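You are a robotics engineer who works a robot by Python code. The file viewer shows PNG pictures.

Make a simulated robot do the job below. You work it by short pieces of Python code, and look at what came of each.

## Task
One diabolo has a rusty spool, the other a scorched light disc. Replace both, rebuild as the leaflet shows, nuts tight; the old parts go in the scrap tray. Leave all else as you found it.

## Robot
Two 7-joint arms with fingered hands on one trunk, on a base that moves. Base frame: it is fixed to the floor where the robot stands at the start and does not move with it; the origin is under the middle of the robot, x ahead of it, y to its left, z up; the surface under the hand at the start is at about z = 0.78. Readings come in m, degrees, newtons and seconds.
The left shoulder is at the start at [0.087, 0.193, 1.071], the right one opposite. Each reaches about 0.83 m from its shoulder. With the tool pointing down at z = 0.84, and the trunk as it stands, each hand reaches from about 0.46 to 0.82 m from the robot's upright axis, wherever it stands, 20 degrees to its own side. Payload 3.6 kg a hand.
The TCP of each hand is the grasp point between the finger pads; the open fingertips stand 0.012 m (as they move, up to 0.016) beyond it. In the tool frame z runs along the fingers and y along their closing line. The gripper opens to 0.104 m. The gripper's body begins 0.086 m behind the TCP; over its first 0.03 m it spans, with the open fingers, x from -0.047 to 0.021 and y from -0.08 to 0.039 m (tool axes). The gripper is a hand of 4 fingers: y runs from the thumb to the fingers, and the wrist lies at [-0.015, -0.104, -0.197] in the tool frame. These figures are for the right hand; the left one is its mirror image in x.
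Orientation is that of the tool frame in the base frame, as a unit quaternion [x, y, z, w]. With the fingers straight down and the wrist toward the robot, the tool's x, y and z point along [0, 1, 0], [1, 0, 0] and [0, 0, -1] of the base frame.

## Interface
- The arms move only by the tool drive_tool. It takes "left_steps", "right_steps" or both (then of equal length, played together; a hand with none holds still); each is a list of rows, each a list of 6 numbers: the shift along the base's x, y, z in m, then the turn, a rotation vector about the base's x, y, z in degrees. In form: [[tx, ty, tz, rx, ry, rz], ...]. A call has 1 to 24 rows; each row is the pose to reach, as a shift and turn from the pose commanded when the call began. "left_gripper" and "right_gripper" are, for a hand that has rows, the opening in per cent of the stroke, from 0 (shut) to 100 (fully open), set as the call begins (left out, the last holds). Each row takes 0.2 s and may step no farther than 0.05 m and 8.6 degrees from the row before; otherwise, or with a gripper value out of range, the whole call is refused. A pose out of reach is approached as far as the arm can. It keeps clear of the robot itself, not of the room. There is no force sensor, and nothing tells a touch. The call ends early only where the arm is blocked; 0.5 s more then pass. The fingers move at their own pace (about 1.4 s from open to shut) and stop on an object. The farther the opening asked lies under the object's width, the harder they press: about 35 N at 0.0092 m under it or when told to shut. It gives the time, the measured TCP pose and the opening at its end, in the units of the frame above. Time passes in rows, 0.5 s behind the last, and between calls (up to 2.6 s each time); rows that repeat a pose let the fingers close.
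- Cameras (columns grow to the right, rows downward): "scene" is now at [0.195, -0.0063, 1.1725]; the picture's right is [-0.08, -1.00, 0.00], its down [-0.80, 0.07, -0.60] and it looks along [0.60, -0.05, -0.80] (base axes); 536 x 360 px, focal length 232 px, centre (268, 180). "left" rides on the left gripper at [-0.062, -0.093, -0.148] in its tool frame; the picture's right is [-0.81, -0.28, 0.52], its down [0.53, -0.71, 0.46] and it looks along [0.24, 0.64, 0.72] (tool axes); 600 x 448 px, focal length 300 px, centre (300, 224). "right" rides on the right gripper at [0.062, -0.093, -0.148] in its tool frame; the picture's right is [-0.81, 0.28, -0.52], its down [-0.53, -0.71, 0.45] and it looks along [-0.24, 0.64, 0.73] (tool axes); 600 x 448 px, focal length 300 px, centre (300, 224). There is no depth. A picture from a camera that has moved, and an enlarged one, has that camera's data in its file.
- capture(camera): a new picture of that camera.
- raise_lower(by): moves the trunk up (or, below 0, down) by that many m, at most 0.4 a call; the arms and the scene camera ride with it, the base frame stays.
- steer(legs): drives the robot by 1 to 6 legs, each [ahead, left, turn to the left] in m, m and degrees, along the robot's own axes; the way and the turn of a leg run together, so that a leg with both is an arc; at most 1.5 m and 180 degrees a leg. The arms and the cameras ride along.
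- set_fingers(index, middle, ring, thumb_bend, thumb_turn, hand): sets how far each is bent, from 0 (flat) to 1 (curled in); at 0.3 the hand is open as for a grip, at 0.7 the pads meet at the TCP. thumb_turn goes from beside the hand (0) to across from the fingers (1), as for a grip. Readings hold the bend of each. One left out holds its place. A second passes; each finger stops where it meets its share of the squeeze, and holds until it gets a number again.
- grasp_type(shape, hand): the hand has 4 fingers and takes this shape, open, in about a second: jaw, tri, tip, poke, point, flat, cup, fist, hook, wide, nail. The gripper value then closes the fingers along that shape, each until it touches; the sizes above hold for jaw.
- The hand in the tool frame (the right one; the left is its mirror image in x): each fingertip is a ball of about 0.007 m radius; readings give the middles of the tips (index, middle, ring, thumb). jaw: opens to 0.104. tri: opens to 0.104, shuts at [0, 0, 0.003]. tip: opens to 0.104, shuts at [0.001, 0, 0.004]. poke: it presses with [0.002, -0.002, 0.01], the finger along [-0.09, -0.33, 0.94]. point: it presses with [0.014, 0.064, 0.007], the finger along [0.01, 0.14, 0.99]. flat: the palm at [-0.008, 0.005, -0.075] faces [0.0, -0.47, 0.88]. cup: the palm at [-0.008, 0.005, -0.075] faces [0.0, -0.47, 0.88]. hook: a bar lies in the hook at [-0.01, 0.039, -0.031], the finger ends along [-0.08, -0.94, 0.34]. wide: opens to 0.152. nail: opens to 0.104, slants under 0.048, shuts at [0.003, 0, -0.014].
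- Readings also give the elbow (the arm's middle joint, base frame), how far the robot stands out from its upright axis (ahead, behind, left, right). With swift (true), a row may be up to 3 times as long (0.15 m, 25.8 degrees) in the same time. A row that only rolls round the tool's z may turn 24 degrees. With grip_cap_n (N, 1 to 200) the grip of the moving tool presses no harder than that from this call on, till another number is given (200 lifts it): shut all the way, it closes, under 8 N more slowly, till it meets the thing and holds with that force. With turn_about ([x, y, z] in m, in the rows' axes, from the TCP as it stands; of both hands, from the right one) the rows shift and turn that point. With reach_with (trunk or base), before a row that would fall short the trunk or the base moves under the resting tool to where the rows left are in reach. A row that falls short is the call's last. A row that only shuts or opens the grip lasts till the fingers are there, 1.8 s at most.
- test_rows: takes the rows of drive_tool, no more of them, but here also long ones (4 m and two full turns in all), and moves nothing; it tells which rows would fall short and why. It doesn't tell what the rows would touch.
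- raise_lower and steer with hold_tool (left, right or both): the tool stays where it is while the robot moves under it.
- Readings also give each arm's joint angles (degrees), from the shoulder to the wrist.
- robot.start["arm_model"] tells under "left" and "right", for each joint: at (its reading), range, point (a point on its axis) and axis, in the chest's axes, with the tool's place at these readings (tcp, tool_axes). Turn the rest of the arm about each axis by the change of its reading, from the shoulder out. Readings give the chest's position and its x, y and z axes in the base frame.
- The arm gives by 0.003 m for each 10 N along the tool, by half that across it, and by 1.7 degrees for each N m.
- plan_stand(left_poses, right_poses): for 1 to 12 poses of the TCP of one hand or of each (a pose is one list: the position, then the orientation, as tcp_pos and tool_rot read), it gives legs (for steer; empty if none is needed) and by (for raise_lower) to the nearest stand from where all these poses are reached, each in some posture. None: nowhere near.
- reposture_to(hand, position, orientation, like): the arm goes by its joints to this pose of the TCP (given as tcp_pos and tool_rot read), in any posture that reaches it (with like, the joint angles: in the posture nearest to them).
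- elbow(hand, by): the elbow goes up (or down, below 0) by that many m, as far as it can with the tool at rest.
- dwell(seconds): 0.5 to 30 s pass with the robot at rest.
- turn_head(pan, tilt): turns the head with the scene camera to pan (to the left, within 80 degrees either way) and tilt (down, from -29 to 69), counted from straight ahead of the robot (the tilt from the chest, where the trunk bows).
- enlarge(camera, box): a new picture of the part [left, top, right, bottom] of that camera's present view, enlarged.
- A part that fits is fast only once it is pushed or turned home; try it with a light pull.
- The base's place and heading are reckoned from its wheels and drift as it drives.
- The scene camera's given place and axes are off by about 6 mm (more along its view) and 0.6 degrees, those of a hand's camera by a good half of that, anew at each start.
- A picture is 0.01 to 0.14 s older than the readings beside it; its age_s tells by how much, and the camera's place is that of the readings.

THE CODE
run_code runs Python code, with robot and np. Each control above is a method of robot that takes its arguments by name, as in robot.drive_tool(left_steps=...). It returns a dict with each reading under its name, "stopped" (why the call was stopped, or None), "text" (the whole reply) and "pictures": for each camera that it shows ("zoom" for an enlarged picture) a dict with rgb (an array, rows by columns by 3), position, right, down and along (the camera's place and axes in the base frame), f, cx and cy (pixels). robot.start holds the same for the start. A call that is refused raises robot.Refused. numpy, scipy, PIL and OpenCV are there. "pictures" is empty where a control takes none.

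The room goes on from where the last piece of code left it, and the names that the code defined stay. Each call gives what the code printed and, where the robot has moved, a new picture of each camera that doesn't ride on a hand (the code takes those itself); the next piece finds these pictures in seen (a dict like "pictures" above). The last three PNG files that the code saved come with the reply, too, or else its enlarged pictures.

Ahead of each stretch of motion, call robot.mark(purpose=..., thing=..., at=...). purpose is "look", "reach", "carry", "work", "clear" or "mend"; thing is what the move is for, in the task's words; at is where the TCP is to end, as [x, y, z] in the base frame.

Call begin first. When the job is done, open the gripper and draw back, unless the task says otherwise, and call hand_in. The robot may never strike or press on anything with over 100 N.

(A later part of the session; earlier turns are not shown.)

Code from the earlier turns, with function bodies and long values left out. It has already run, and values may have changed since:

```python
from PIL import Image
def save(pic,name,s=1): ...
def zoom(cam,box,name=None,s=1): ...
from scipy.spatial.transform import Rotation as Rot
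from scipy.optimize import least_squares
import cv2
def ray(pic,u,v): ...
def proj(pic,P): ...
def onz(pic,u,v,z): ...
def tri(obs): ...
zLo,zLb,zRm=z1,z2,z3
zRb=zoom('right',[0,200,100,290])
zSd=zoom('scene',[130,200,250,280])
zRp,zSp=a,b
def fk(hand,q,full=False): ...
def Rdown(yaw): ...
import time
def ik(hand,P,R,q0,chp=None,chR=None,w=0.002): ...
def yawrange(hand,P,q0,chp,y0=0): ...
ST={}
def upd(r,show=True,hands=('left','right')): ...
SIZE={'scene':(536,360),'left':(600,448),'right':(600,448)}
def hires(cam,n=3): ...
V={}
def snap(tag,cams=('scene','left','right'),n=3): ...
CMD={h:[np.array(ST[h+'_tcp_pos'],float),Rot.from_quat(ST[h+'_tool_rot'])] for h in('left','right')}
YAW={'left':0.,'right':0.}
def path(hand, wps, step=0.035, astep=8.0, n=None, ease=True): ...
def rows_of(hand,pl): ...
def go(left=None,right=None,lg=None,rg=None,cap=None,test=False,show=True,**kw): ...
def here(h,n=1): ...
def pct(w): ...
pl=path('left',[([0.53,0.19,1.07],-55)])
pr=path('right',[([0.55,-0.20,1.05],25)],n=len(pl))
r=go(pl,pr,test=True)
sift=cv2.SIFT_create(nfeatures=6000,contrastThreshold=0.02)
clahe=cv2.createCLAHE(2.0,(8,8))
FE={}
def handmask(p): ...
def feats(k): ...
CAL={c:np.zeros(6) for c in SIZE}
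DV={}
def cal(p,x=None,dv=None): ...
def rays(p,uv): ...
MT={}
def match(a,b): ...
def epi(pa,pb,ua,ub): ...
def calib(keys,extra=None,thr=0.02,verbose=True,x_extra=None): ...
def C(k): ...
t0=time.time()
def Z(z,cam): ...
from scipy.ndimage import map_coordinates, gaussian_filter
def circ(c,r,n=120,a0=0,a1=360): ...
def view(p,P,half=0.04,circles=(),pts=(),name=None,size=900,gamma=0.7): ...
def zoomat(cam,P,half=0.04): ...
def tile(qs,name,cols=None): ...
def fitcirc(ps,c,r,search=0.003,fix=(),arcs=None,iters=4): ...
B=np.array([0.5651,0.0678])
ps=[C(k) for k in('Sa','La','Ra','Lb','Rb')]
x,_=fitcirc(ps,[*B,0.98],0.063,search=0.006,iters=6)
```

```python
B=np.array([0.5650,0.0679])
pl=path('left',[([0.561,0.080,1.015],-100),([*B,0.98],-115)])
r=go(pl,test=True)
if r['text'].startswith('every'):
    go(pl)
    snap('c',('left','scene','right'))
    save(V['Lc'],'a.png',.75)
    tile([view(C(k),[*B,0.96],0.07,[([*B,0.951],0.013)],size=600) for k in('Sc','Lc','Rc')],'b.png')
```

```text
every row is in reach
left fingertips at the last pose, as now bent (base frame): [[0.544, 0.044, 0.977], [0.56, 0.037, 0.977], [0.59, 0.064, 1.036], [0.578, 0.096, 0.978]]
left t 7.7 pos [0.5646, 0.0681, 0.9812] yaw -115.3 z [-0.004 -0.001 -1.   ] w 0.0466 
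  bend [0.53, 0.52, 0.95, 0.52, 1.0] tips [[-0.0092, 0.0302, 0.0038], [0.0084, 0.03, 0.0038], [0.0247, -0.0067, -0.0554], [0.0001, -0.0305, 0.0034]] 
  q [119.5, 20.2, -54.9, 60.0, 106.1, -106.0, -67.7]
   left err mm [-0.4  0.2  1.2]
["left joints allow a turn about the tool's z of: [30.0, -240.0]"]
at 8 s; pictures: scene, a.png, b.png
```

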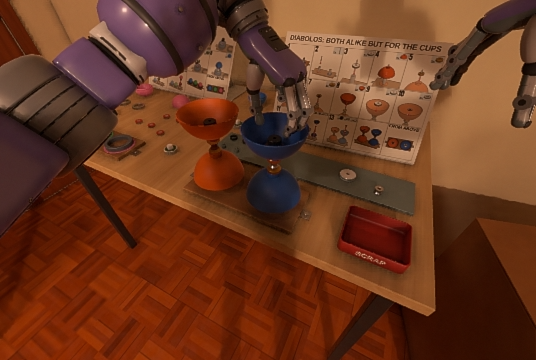

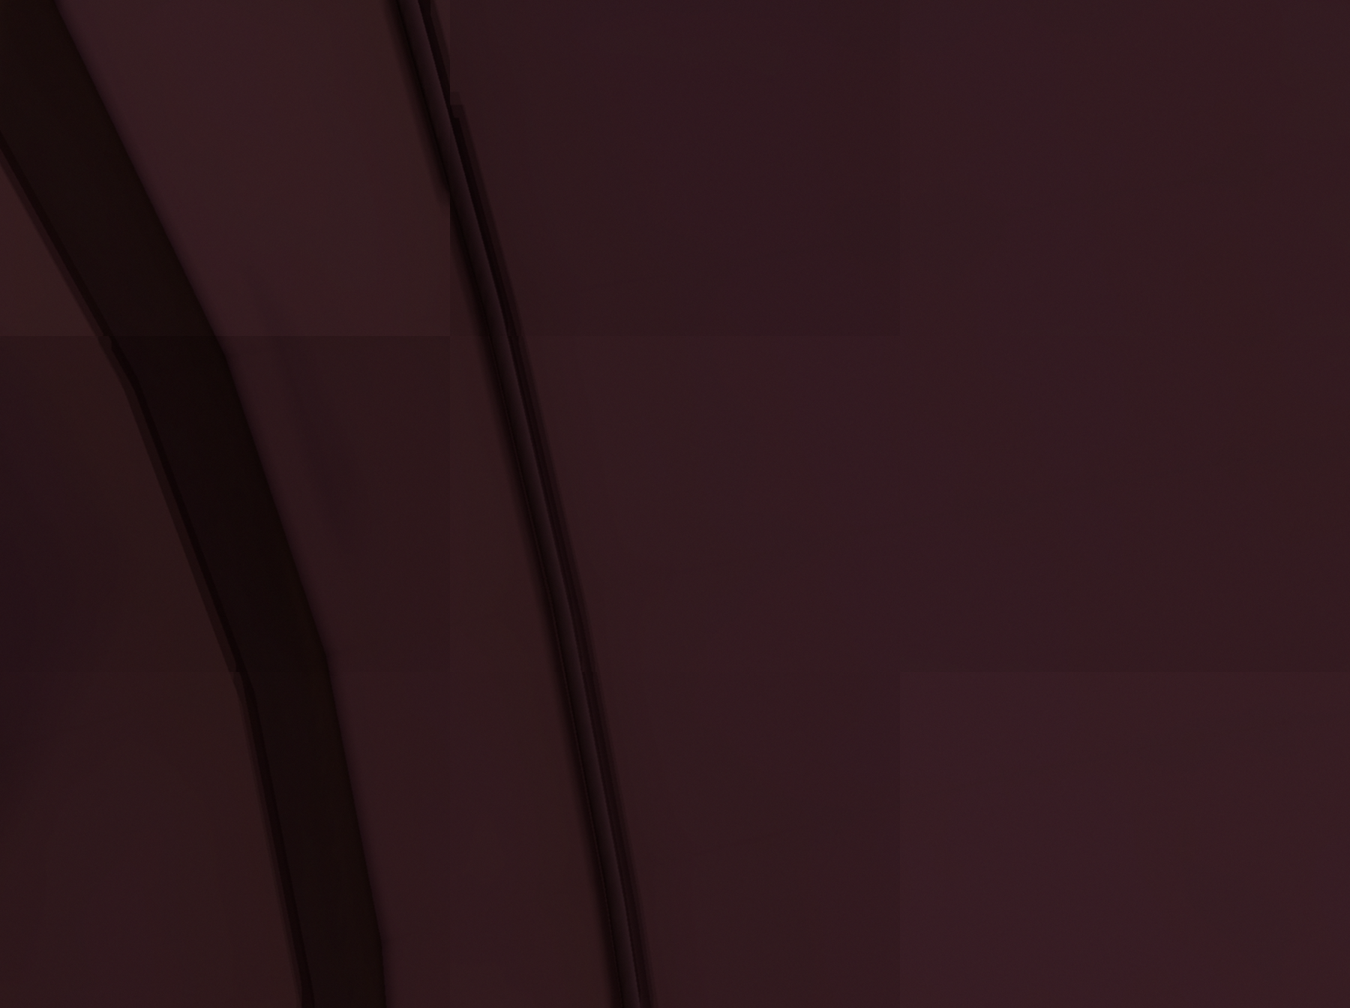

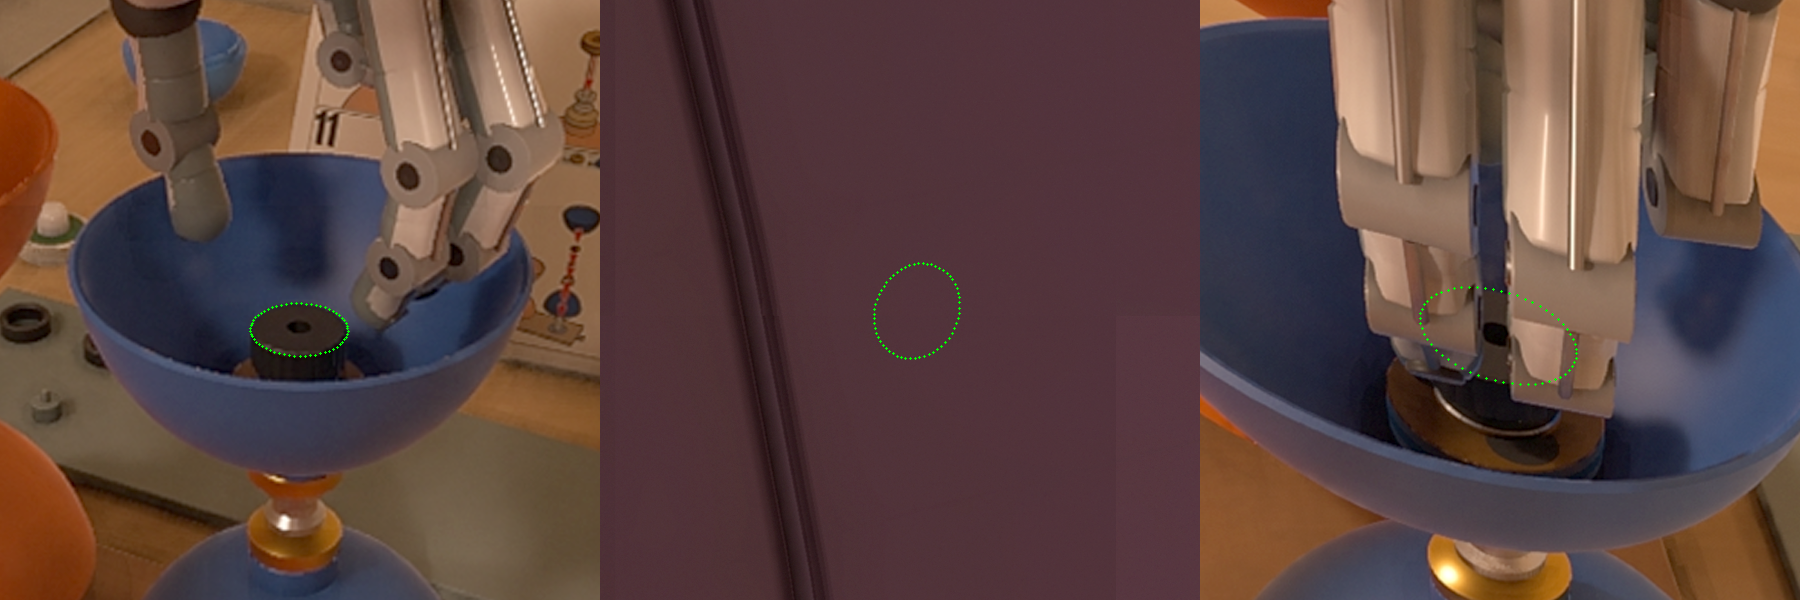

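```python
def tips(h,st=None):
    st=ST if st is None else st
    return np.array(st[h+'_tcp_pos'])+Rot.from_quat(st[h+'_tool_rot']).apply(st[h+'_fingertips'])
def balls(q,Ps,r=0.007):
    for P in Ps:
        d=P-q['position'];D=np.linalg.norm(d);d/=D;a=np.cross(d,[0,0,1]);a/=np.linalg.norm(a);b=np.cross(d,a)
        for t in np.linspace(0,2*np.pi,36):
            u,v=proj(q,P+r*(np.cos(t)*a+np.sin(t)*b));cv2.circle(q['ov'],(int(u),int(v)),1,(255,255,0),-1)
    return q
zs=zoomat('scene',[*B,0.975],0.045);zr=zoomat('right',[*B,0.975],0.045)
T=tips('left')[[0,1,3]]
tile([balls(view(cal(z),[*B,0.975],0.045,[([*B,0.951],0.013)],size=800),T) for z in(zs,zr)],'a.png')
qs=[balls(view(C('Lb'),V['Lb']['st']['left_tcp_pos'],0.045,size=800),tips('left',V['Lb']['st'])[[0,1,3]]),balls(view(C('Rb'),V['Rb']['st']['right_tcp_pos'],0.07,size=800),tips('right',V['Rb']['st']))]
tile(qs,'b.png')
```

```text
at 8 s; pictures: a.png, b.png
```

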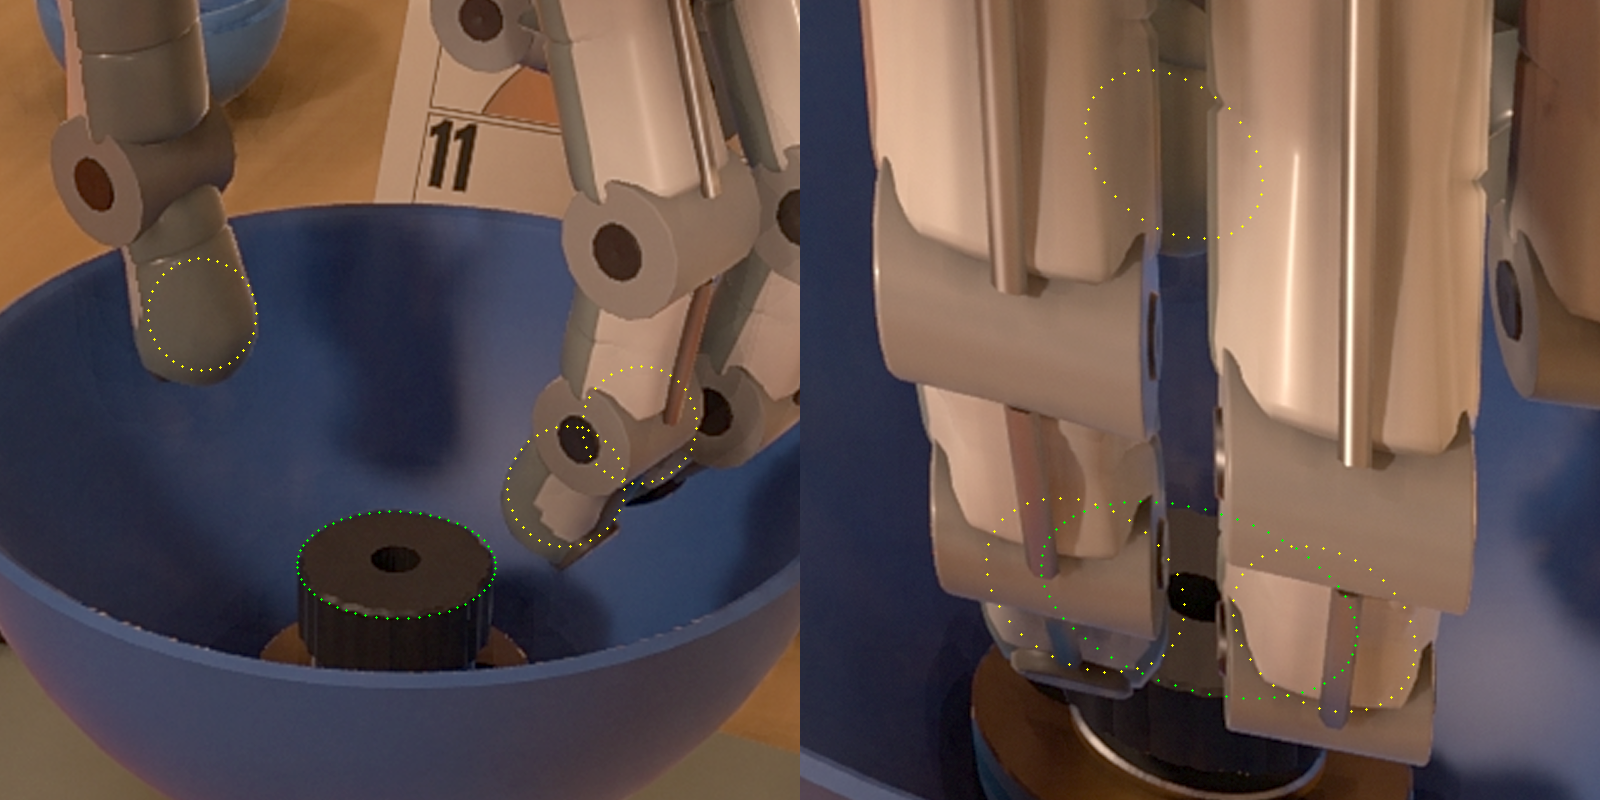

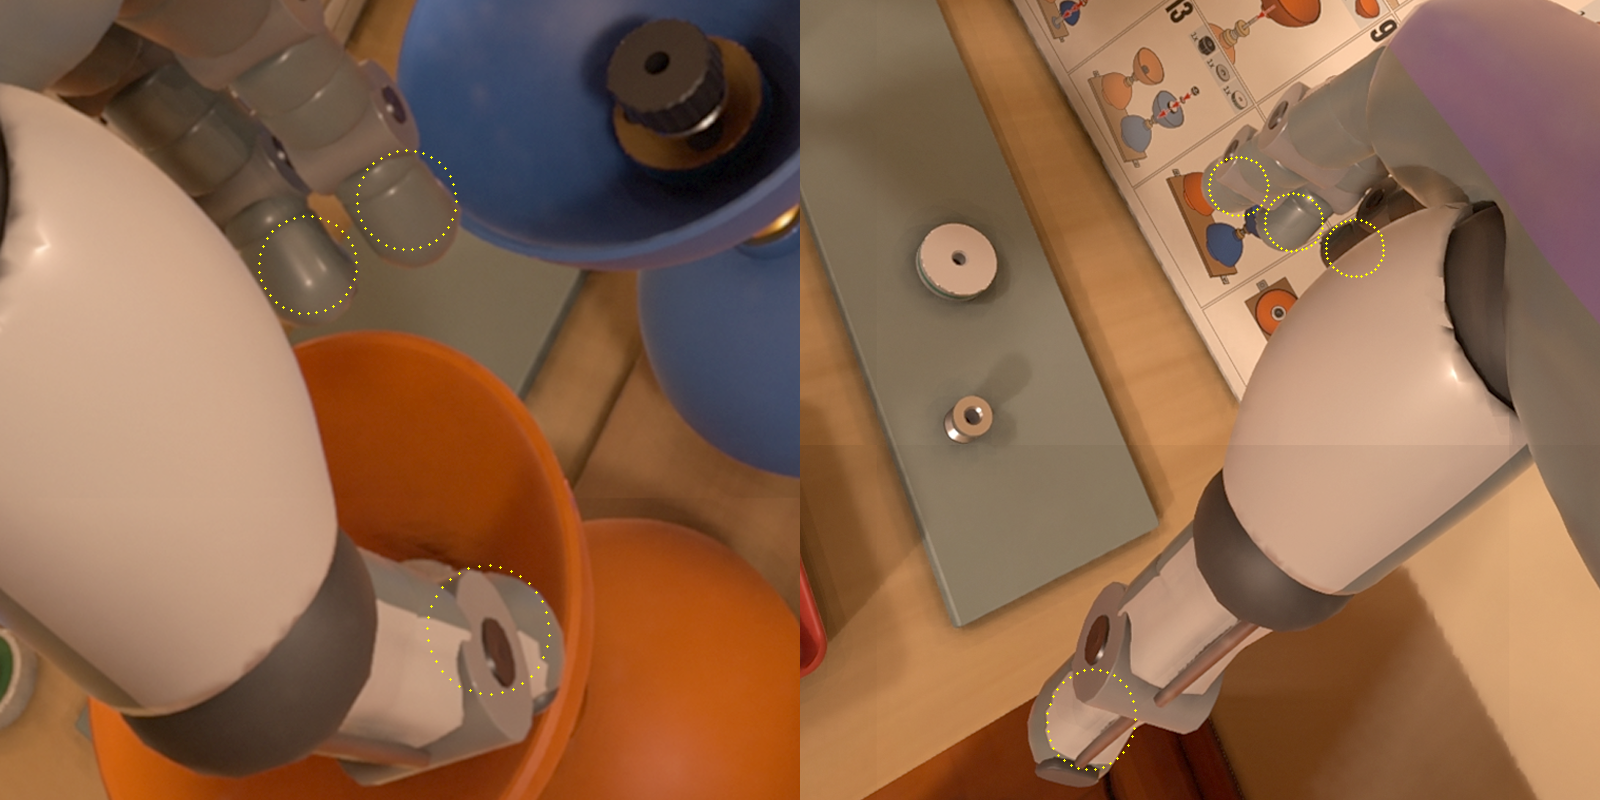

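```python
def centre3(h,r,st=None):
    T=tips(h,st)[[0,1,3]]
    s=least_squares(lambda x:np.linalg.norm(T[:,:2]-x[:2],axis=1)-x[2],np.r_[T[:,:2].mean(0),r+0.007])
    return s.x,T[:,2].round(4)
go(path('left',[([*B,0.948],-115)],step=0.012))
go(here('left'),lg=0,cap=30)
print(centre3('left',0.013))
zs=zoomat('scene',[*B,0.95],0.045);zr=zoomat('right',[*B,0.95],0.045)
T=tips('left')[[0,1,3]]
tile([balls(view(cal(z),[*B,0.95],0.045,[([*B,0.951],0.013)],size=800),T) for z in(zs,zr)],'a.png')
```

```text
left t 8.9 pos [0.5647, 0.0677, 0.9485] yaw -115.2 z [-0.002  0.    -1.   ] w 0.0466 
  bend [0.53, 0.52, 0.95, 0.52, 1.0] tips [[-0.0092, 0.0302, 0.0038], [0.0084, 0.03, 0.0038], [0.0247, -0.0067, -0.0554], [0.0001, -0.0305, 0.0034]] 
  q [115.6, 21.3, -55.1, 62.7, 104.4, -103.6, -68.7]
   left err mm [-0.3 -0.2  0.5]
["left joints allow a turn about the tool's z of: [30.0, -250.0]"]
left t 10.6 pos [0.5647, 0.0677, 0.9483] yaw -115.2 z [-0.002  0.    -1.   ] w 0.0199 
  bend [0.64, 0.63, 0.96, 0.62, 1.0] tips [[-0.0094, 0.0136, 0.004], [0.0092, 0.0173, 0.0034], [0.0251, -0.007, -0.0577], [-0.0001, -0.0158, 0.0016]] 
  q [115.6, 21.3, -55.1, 62.7, 104.4, -103.6, -68.7]
   left err mm [-0.3 -0.2  0.3]
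["left joints allow a turn about the tool's z of: [30.0, -250.0]"]
(array([0.5666, 0.0654, 0.0173]), array([0.9443, 0.9449, 0.9467]))
at 11 s; pictures: scene, a.png
```

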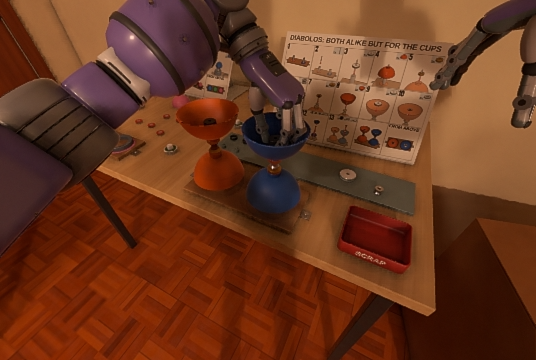

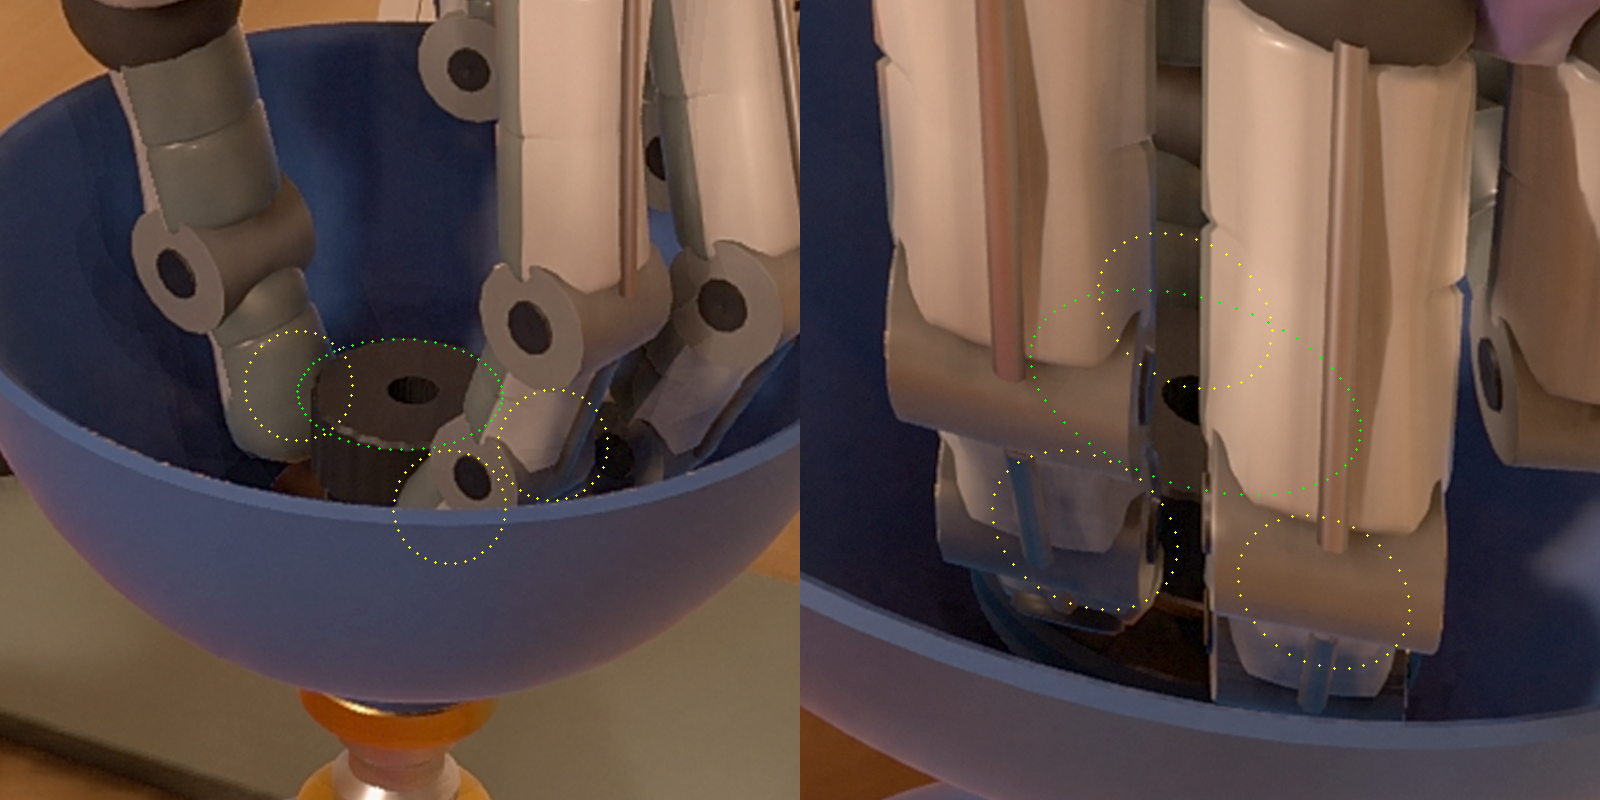

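```python
robot.mark(purpose='work',thing='nut of the blue diabolo',at=[*B,0.949])
def roll(h,y1,astep=16,dz=0):
    return path(h,[(CMD[h][0]+[0,0,dz],y1)],astep=astep)
pl=roll('left',115)
r=go(pl,test=True)
if r['text'].startswith('every'):
    go(pl)
    snap('d',('left',))
    zs=zoomat('scene',[*B,0.95],0.045);zr=zoomat('right',[*B,0.95],0.045);zl=zoomat('left',[*B,0.95],0.045)
    save(V['Ld'],'b.png',.6)
    tile([view(cal(z),[*B,0.95],0.04,[([*B,0.951],0.013)],size=600) for z in(zs,zl,zr)],'a.png')
```

```text
every row is in reach
left fingertips at the last pose, as now bent (base frame): [[0.567, 0.084, 0.945], [0.549, 0.079, 0.946], [0.545, 0.051, 1.007], [0.571, 0.053, 0.947]]
left t 14.3 pos [0.565, 0.0678, 0.9505] yaw 115.0 z [ 0.002  0.    -1.   ] w 0.0154 
  bend [0.67, 0.63, 1.0, 0.63, 1.0] tips [[-0.0089, 0.0117, 0.0031], [0.0082, 0.0167, 0.0029], [0.0259, -0.0044, -0.0661], [-0.0001, -0.0158, 0.0016]] 
  q [146.2, -1.6, -120.0, 53.9, 113.7, -115.8, 159.7]
   left err mm [ 0.  -0.1  2.5]
["left joints allow a turn about the tool's z of: [270.0, -20.0]"]
at 14 s; pictures: scene, b.png, a.png
```

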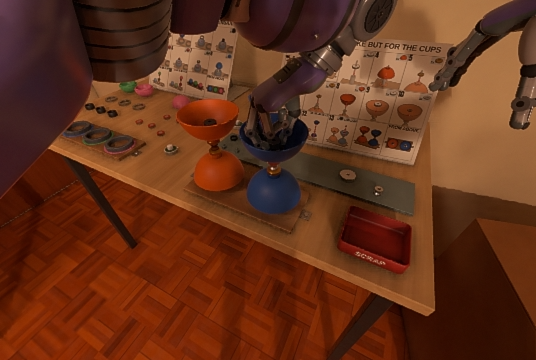

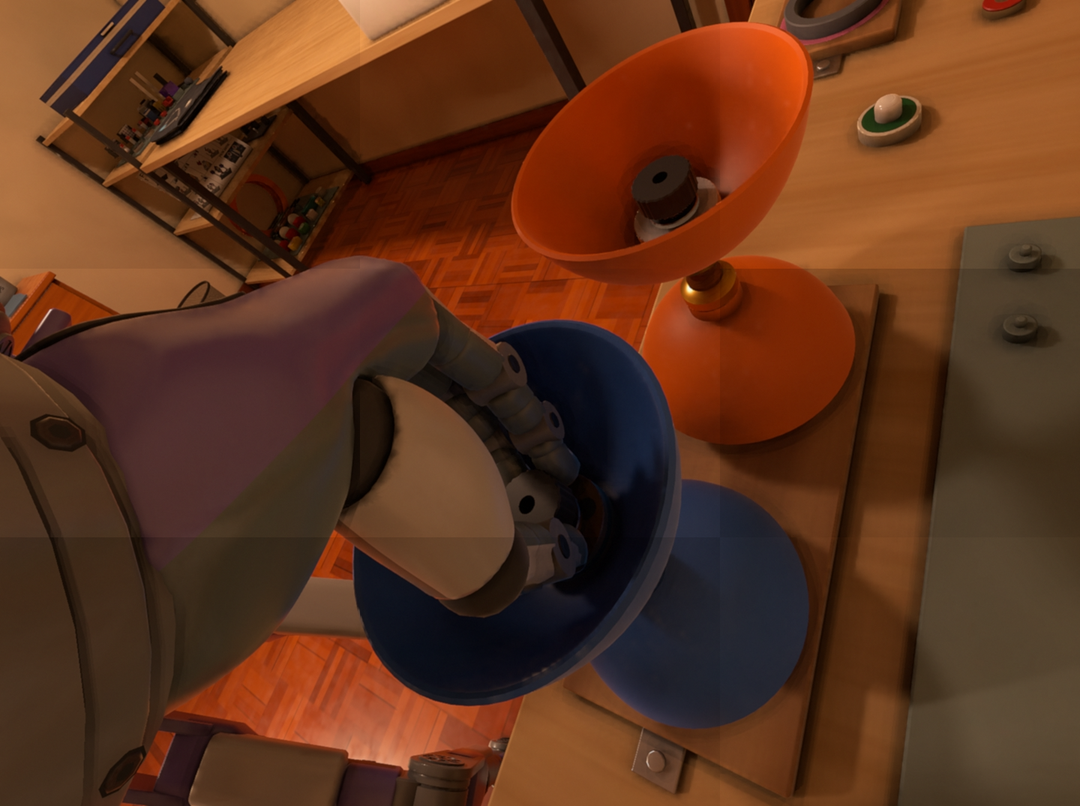

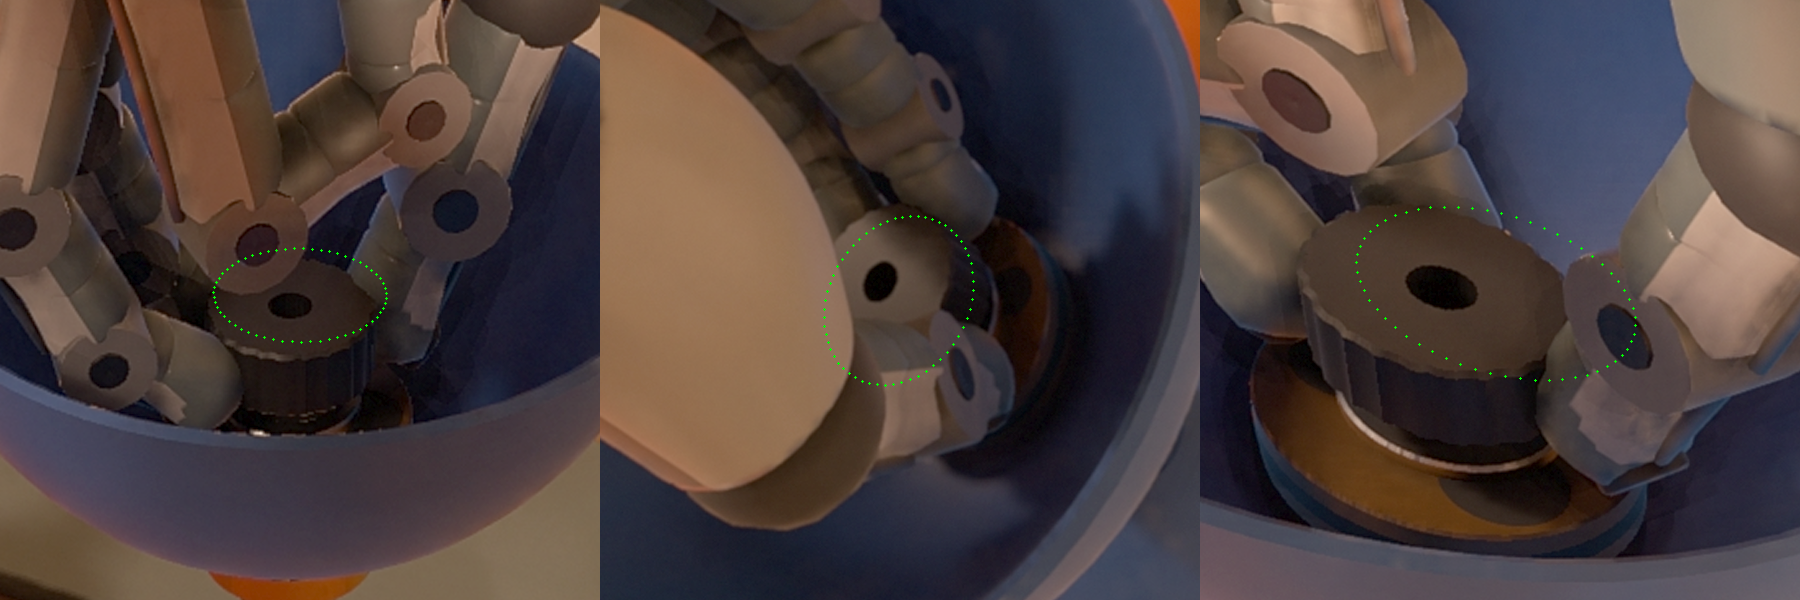

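```python
qs=[view(cal(z),[*B,0.95],0.04,size=600) for z in(zs,zl,zr)]
print(tri([(qs[0],290,305),(qs[1],280,281),(qs[2],241,287)]))
print(tri([(qs[0],290,305),(qs[2],241,287)]))
V['Sd']=hires('scene');V['Rd']=hires('right')
print(fitcirc([C('Sd'),C('Rd'),C('Ld')],[B[0]-0.004,B[1],0.9717],0.0597,search=0.004,iters=6))
print(tri([(C('Ld'),659/.6,177/.6),(Z(zLo,'left'),549/2,383/2),(Z(zSd,'scene'),169/2,147/2)]))
print(V['Sd']['position'],V['Sa']['position'],ST['chest position'],ST['robot x, y, heading'])
save(V['Rd'],'a.png',.6);save(V['Sd'],'b.png',.8)
```

```text
(array([0.561 , 0.07  , 0.9509]), [0.0012, 0.0011, 0.0011])
(array([0.5592, 0.0685, 0.9524]), [0.0003, 0.0003])
(array([0.5609, 0.0692, 0.9713, 0.0598]), np.float64(0.5168607454140156))
(array([0.6092, 0.2059, 0.9516]), [0.0012, 0.0015, 0.0005])
[0.204  0.0151 1.191 ] [0.2046 0.0151 1.1889] [0.0699, 0.0009, 1.0834] [0.0019, -0.0027, 0.2]
at 14 s; pictures: a.png, b.png
```

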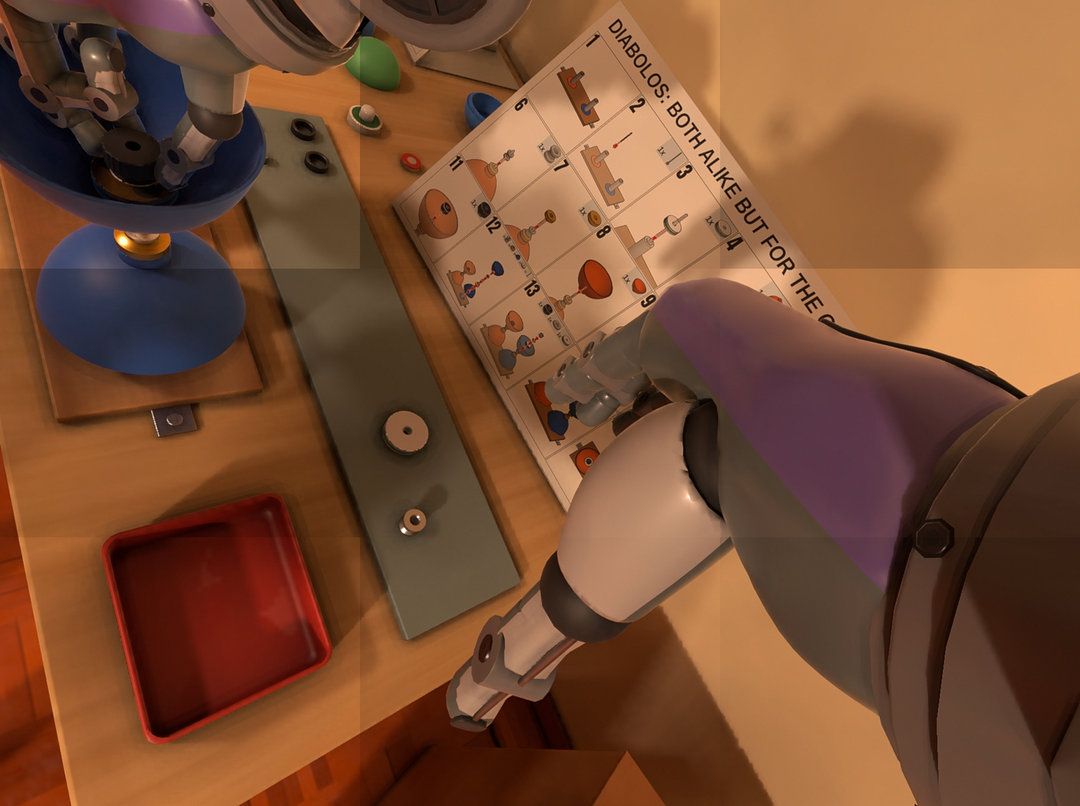

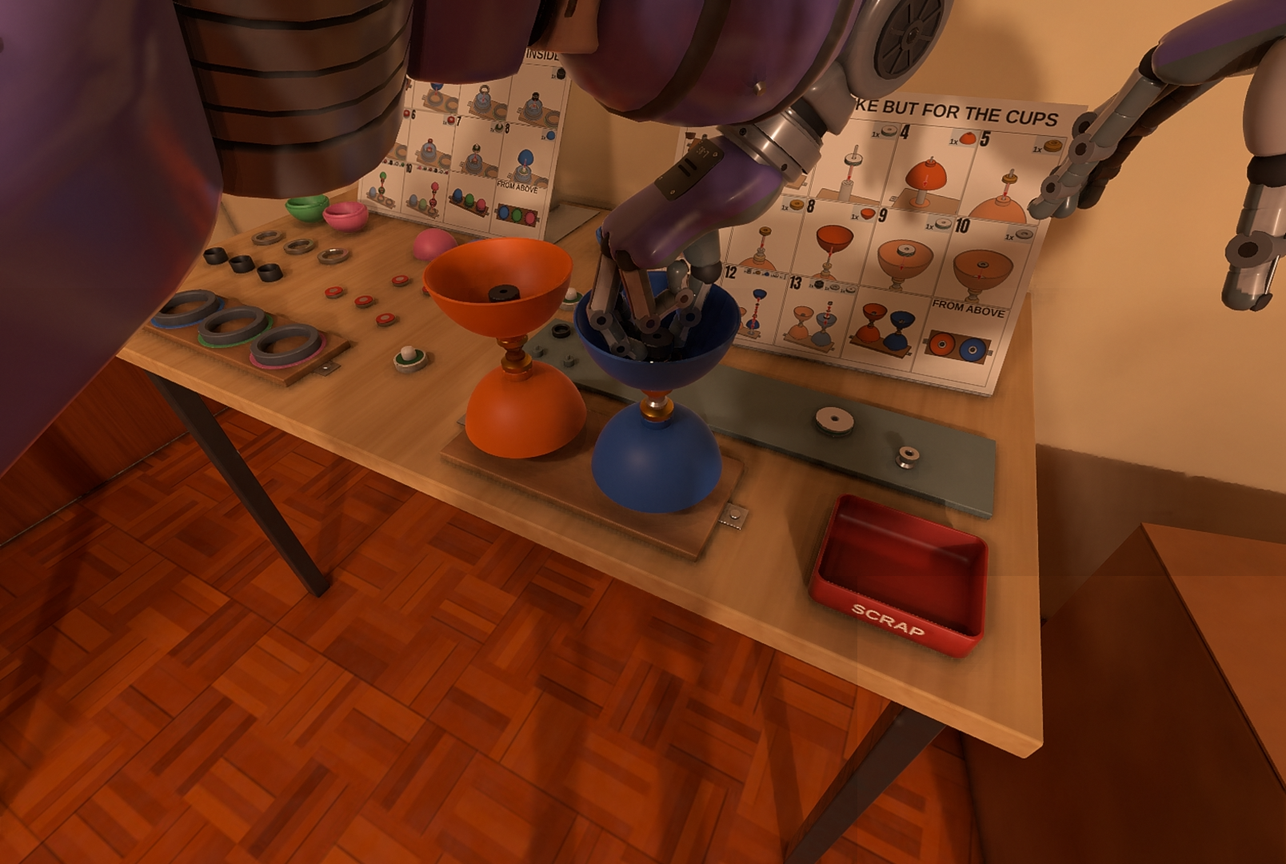

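```python
pl=here('left',2)+roll('left',-85,astep=22)
go(pl,lg=pct(0.042))
print(ST['chest position'])
def look(P,half=0.04,cams=('scene','left','right'),circles=(),pts=(),size=600,name='a.png',gamma=0.7):
    zs=[cal(zoomat(c,P,half)) for c in cams]
    qs=[view(z,P,half,circles,pts,size=size,gamma=gamma) for z in zs]
    tile(qs,name);return qs
qs=look([*B,0.945],0.03,circles=[([*B,0.951],0.013)])
```

```text
left t 18.4 pos [0.5642, 0.0671, 0.9495] yaw -85.3 z [ 0.004 -0.002 -1.   ] w 0.0416 
  bend [0.54, 0.54, 0.95, 0.53, 1.0] tips [[-0.0075, 0.0268, 0.0038], [0.0082, 0.0276, 0.0033], [0.0249, -0.0064, -0.0561], [0.0, -0.0291, 0.0029]] 
  q [134.8, 37.1, -91.9, 82.5, 122.3, -67.2, -43.6]
   left err mm [-0.8 -0.8  1.5]
["left joints allow a turn about the tool's z of: [70.0, -220.0]"]
[0.0696, 0.0004, 1.0805]
at 18 s; pictures: scene, a.png
```

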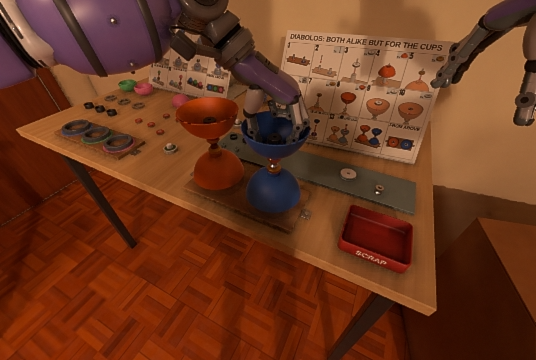

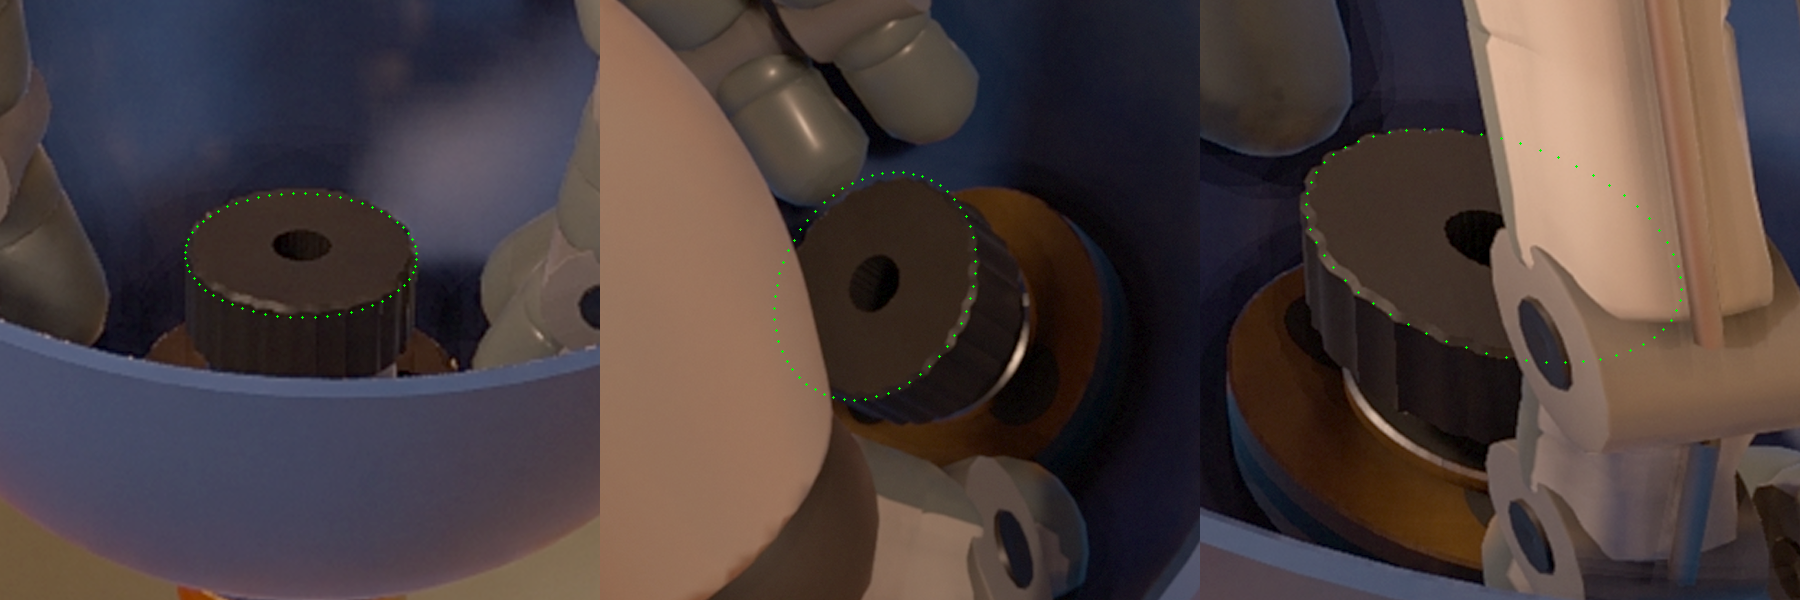

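```python
snap('e')
calib(['Sa','La','Ra','Lb','Rb','Ld','Le','Se','Re'])
for ks in(('Sa','La','Ra','Lb','Rb'),('Sa','Rb'),('Se','Re'),('Se','Le','Re')):
    ps=[C(k) for k in ks]
    print(ks,fitcirc(ps,[*B,0.9717],0.0597,search=0.002),fitcirc(ps,[*B,0.951],0.0128,search=0.0015))
tile([view(C(k),[*B,0.95],0.03,[([*B,0.951],0.013)],size=600) for k in('Sa','Se','Rb','Re')],'a.png',2)
```

```text
[('Sa', 'La', 440, 0.18), ('Sa', 'Ra', 244, 0.15), ('Sa', 'Lb', 160, 0.15), ('Sa', 'Rb', 172, 0.14), ('Sa', 'Le', 6, 0.26), ('Sa', 'Re', 197, 0.19), ('La', 'Ra', 152, 0.18), ('La', 'Lb', 63, 0.29), ('La', 'Rb', 76, 0.17), ('La', 'Le', 27, 0.15), ('La', 'Se', 258, 0.23), ('La', 'Re', 101, 0.21), ('Ra', 'Lb', 100, 0.09), ('Ra', 'Rb', 416, 0.13), ('Ra', 'Le', 39, 0.13), ('Ra', 'Se', 153, 0.15), ('Ra', 'Re', 414, 0.14), ('Lb', 'Rb', 112, 0.12), ('Lb', 'Le', 56, 0.21), ('Lb', 'Se', 216, 0.12), ('Lb', 'Re', 115, 0.15), ('Rb', 'Le', 38, 0.11), ('Rb', 'Se', 179, 0.14), ('Le', 'Se', 6, 0.24), ('Le', 'Re', 41, 0.14), ('Se', 'Re', 199, 0.16)]
scene [-4.   6.4 13.3] [-0.38  0.19  0.31] sd [0.6 1.3 1.2] [0.05 0.08 0.08]
left [0.  0.5 1.4] [ 0.13  0.26 -0.09] sd [0.9 0.9 1.2] [0.06 0.06 0.08]
right [-1.  -2.5 -5.4] [-0.26 -0.14  0.25] sd [1.1 0.9 1.3] [0.07 0.08 0.08]
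  Sa [-0.   0.1  0. ] [0. 0. 0.]
  La [-0.1  0.  -0.2] [ 0.04 -0.01  0.02]
  Ra [-0.4 -0.2 -0. ] [ 0.   -0.05 -0.03]
  Lb [0.3 0.2 0.5] [-0.04  0.04 -0.04]
  Rb [0.2 0.2 0. ] [0.   0.03 0.02]
  Ld [-0.  0. -0.] [-0.  0.  0.]
  Le [-0.2 -0.2 -0.3] [-0.   -0.02  0.02]
  Se [-0. -0.  0.] [-0.01 -0.    0.  ]
  Re [ 0.2 -0.  -0.1] [-0.01  0.02  0.02]
('Sa', 'La', 'Ra', 'Lb', 'Rb') (array([0.5657, 0.0679, 0.9706, 0.0599]), np.float64(0.2125153435551605)) (array([0.5653, 0.0681, 0.9496, 0.0128]), np.float64(0.30240944907514455))
('Sa', 'Rb') (array([0.5656, 0.0681, 0.9705, 0.0599]), np.float64(0.17040485097282923)) (array([0.5655, 0.0684, 0.9492, 0.0129]), np.float64(0.19179704873504888))
('Se', 'Re') (array([0.5649, 0.0666, 0.9732, 0.0585]), np.float64(0.2612743968712116)) (array([0.5653, 0.0683, 0.9502, 0.013 ]), np.float64(0.2423222759448417))
('Se', 'Le', 'Re') (array([0.5654, 0.0678, 0.972 , 0.0589]), np.float64(0.31724608389559517)) (array([0.5649, 0.0682, 0.9506, 0.0127]), np.float64(0.26253296933585846))
at 18 s; pictures: a.png
```

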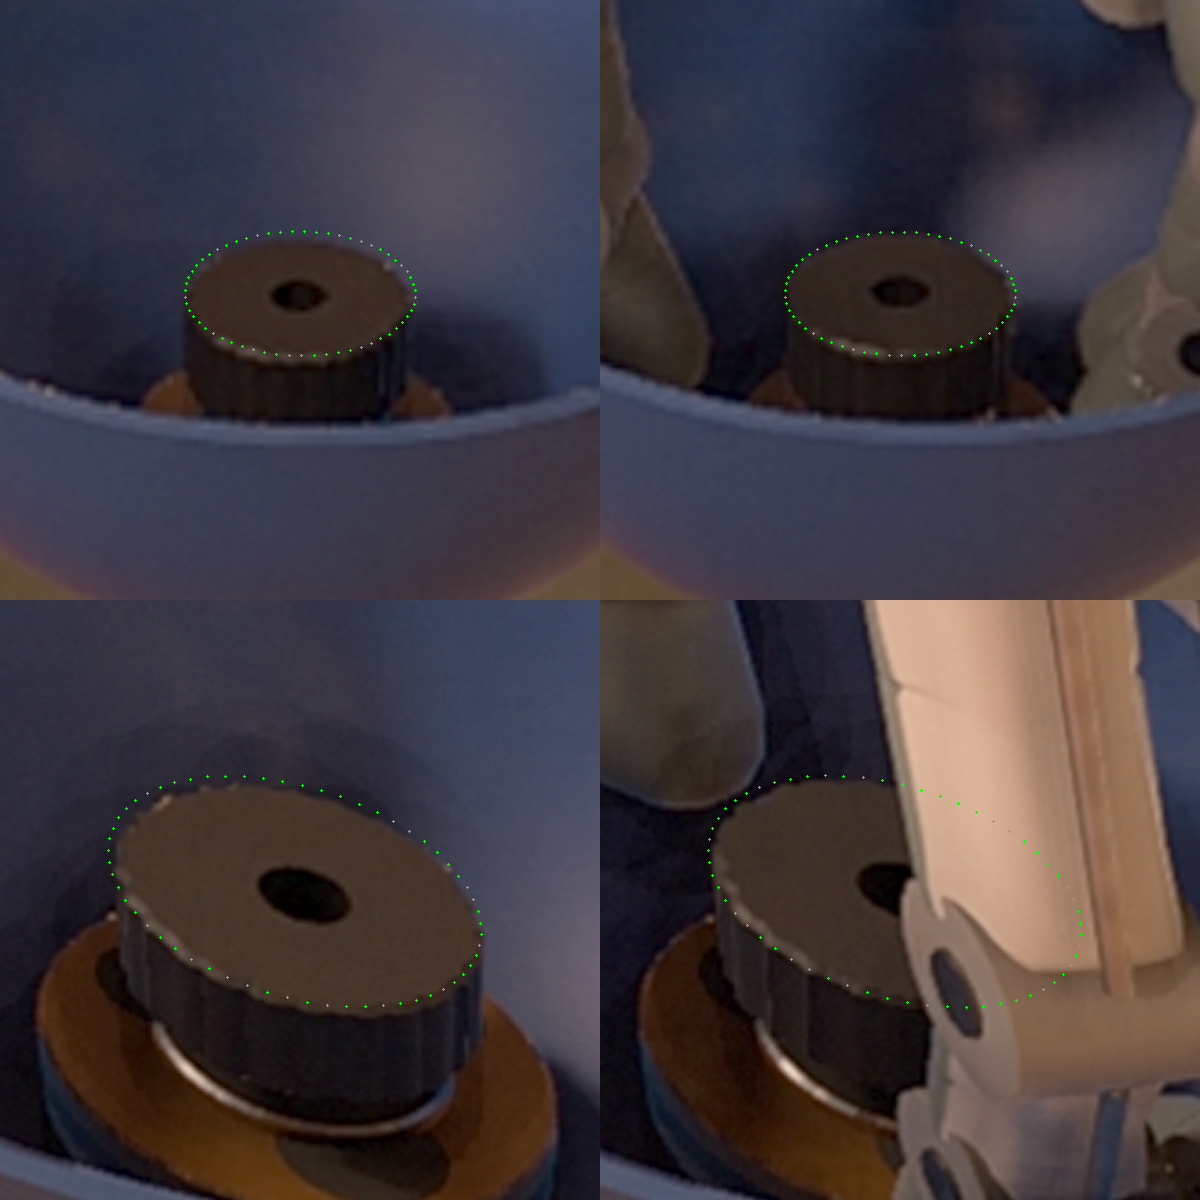

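```python
B=np.array([0.5654,0.0680])
def nutz(c,z0,cams=('scene',),r=0.0128):
    ps=[cal(zoomat(k,[*c,z0],0.03)) for k in cams]
    x,e=fitcirc(ps,[*c,z0],r,search=0.0015,fix=(0,3) if len(cams)==1 else (3,))
    return x[:3].round(4),round(e,2)
def stroke(h,c,z,y1,cap,hold=3,astep=23,dz=0,show=False):
    pl=[np.r_[c,z,YAW[h]]]*hold
    y0=YAW[h];n=int(np.ceil(abs(y1-y0)/astep))+1
    w=np.ones(n);w[0]=w[-1]=.5;t=np.cumsum(w)/w.sum()
    pl+=[np.r_[c,z+dz*s,y0+(y1-y0)*s] for s in t]
    r=go(**{h:pl,h[0]+'g':0},cap=cap,show=show)
    print('stroke',ST['t'],ST[h+'_tcp_pos'],ST[h+'_gripper_width'],ST[h+'_fingertips'][0],ST[h+'_fingertips'][1],ST[h+'_fingertips'][3],ST[h+'_joint angles'][4:])
    return r
def back(h,c,z,y1,w=0.040,astep=23,show=False):
    pl=[np.r_[c,z,YAW[h]]]*2
    y0=YAW[h];n=int(np.ceil(abs(y1-y0)/astep))+1
    w_=np.ones(n);w_[0]=w_[-1]=.5;t=np.cumsum(w_)/w_.sum()
    pl+=[np.r_[c,z,y0+(y1-y0)*s] for s in t]
    return go(**{h:pl,h[0]+'g':pct(w)},show=show)
print(nutz(B,0.9503))
stroke('left',B,0.948,100,12)
qs=look([*B,0.945],0.03,circles=[([*B,0.951],0.013)],name='b.png')
back('left',B,0.948,-115)
print(nutz(B,0.951))
qs=look([*B,0.945],0.03,circles=[([*B,0.951],0.013)],cams=('scene','right'))
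```

```text
(array([0.5654, 0.0681, 0.9503]), np.float64(0.2))
   left err mm [0.3 0.7 2.9]
["left joints allow a turn about the tool's z of: [250.0, -30.0]"]
stroke 22.4 [0.5657, 0.0687, 0.9509] 0.0172 [-0.0092, 0.0131, 0.0039] [0.0087, 0.0139, 0.0038] [0.0, -0.0186, 0.003] [104.5, -113.5, 152.1]
   left err mm [0.4 0.4 3.2]
["left joints allow a turn about the tool's z of: [40.0, -250.0]"]
(array([0.5654, 0.0685, 0.9508]), np.float64(0.15))
at 26 s; pictures: scene, b.png, a.png
```

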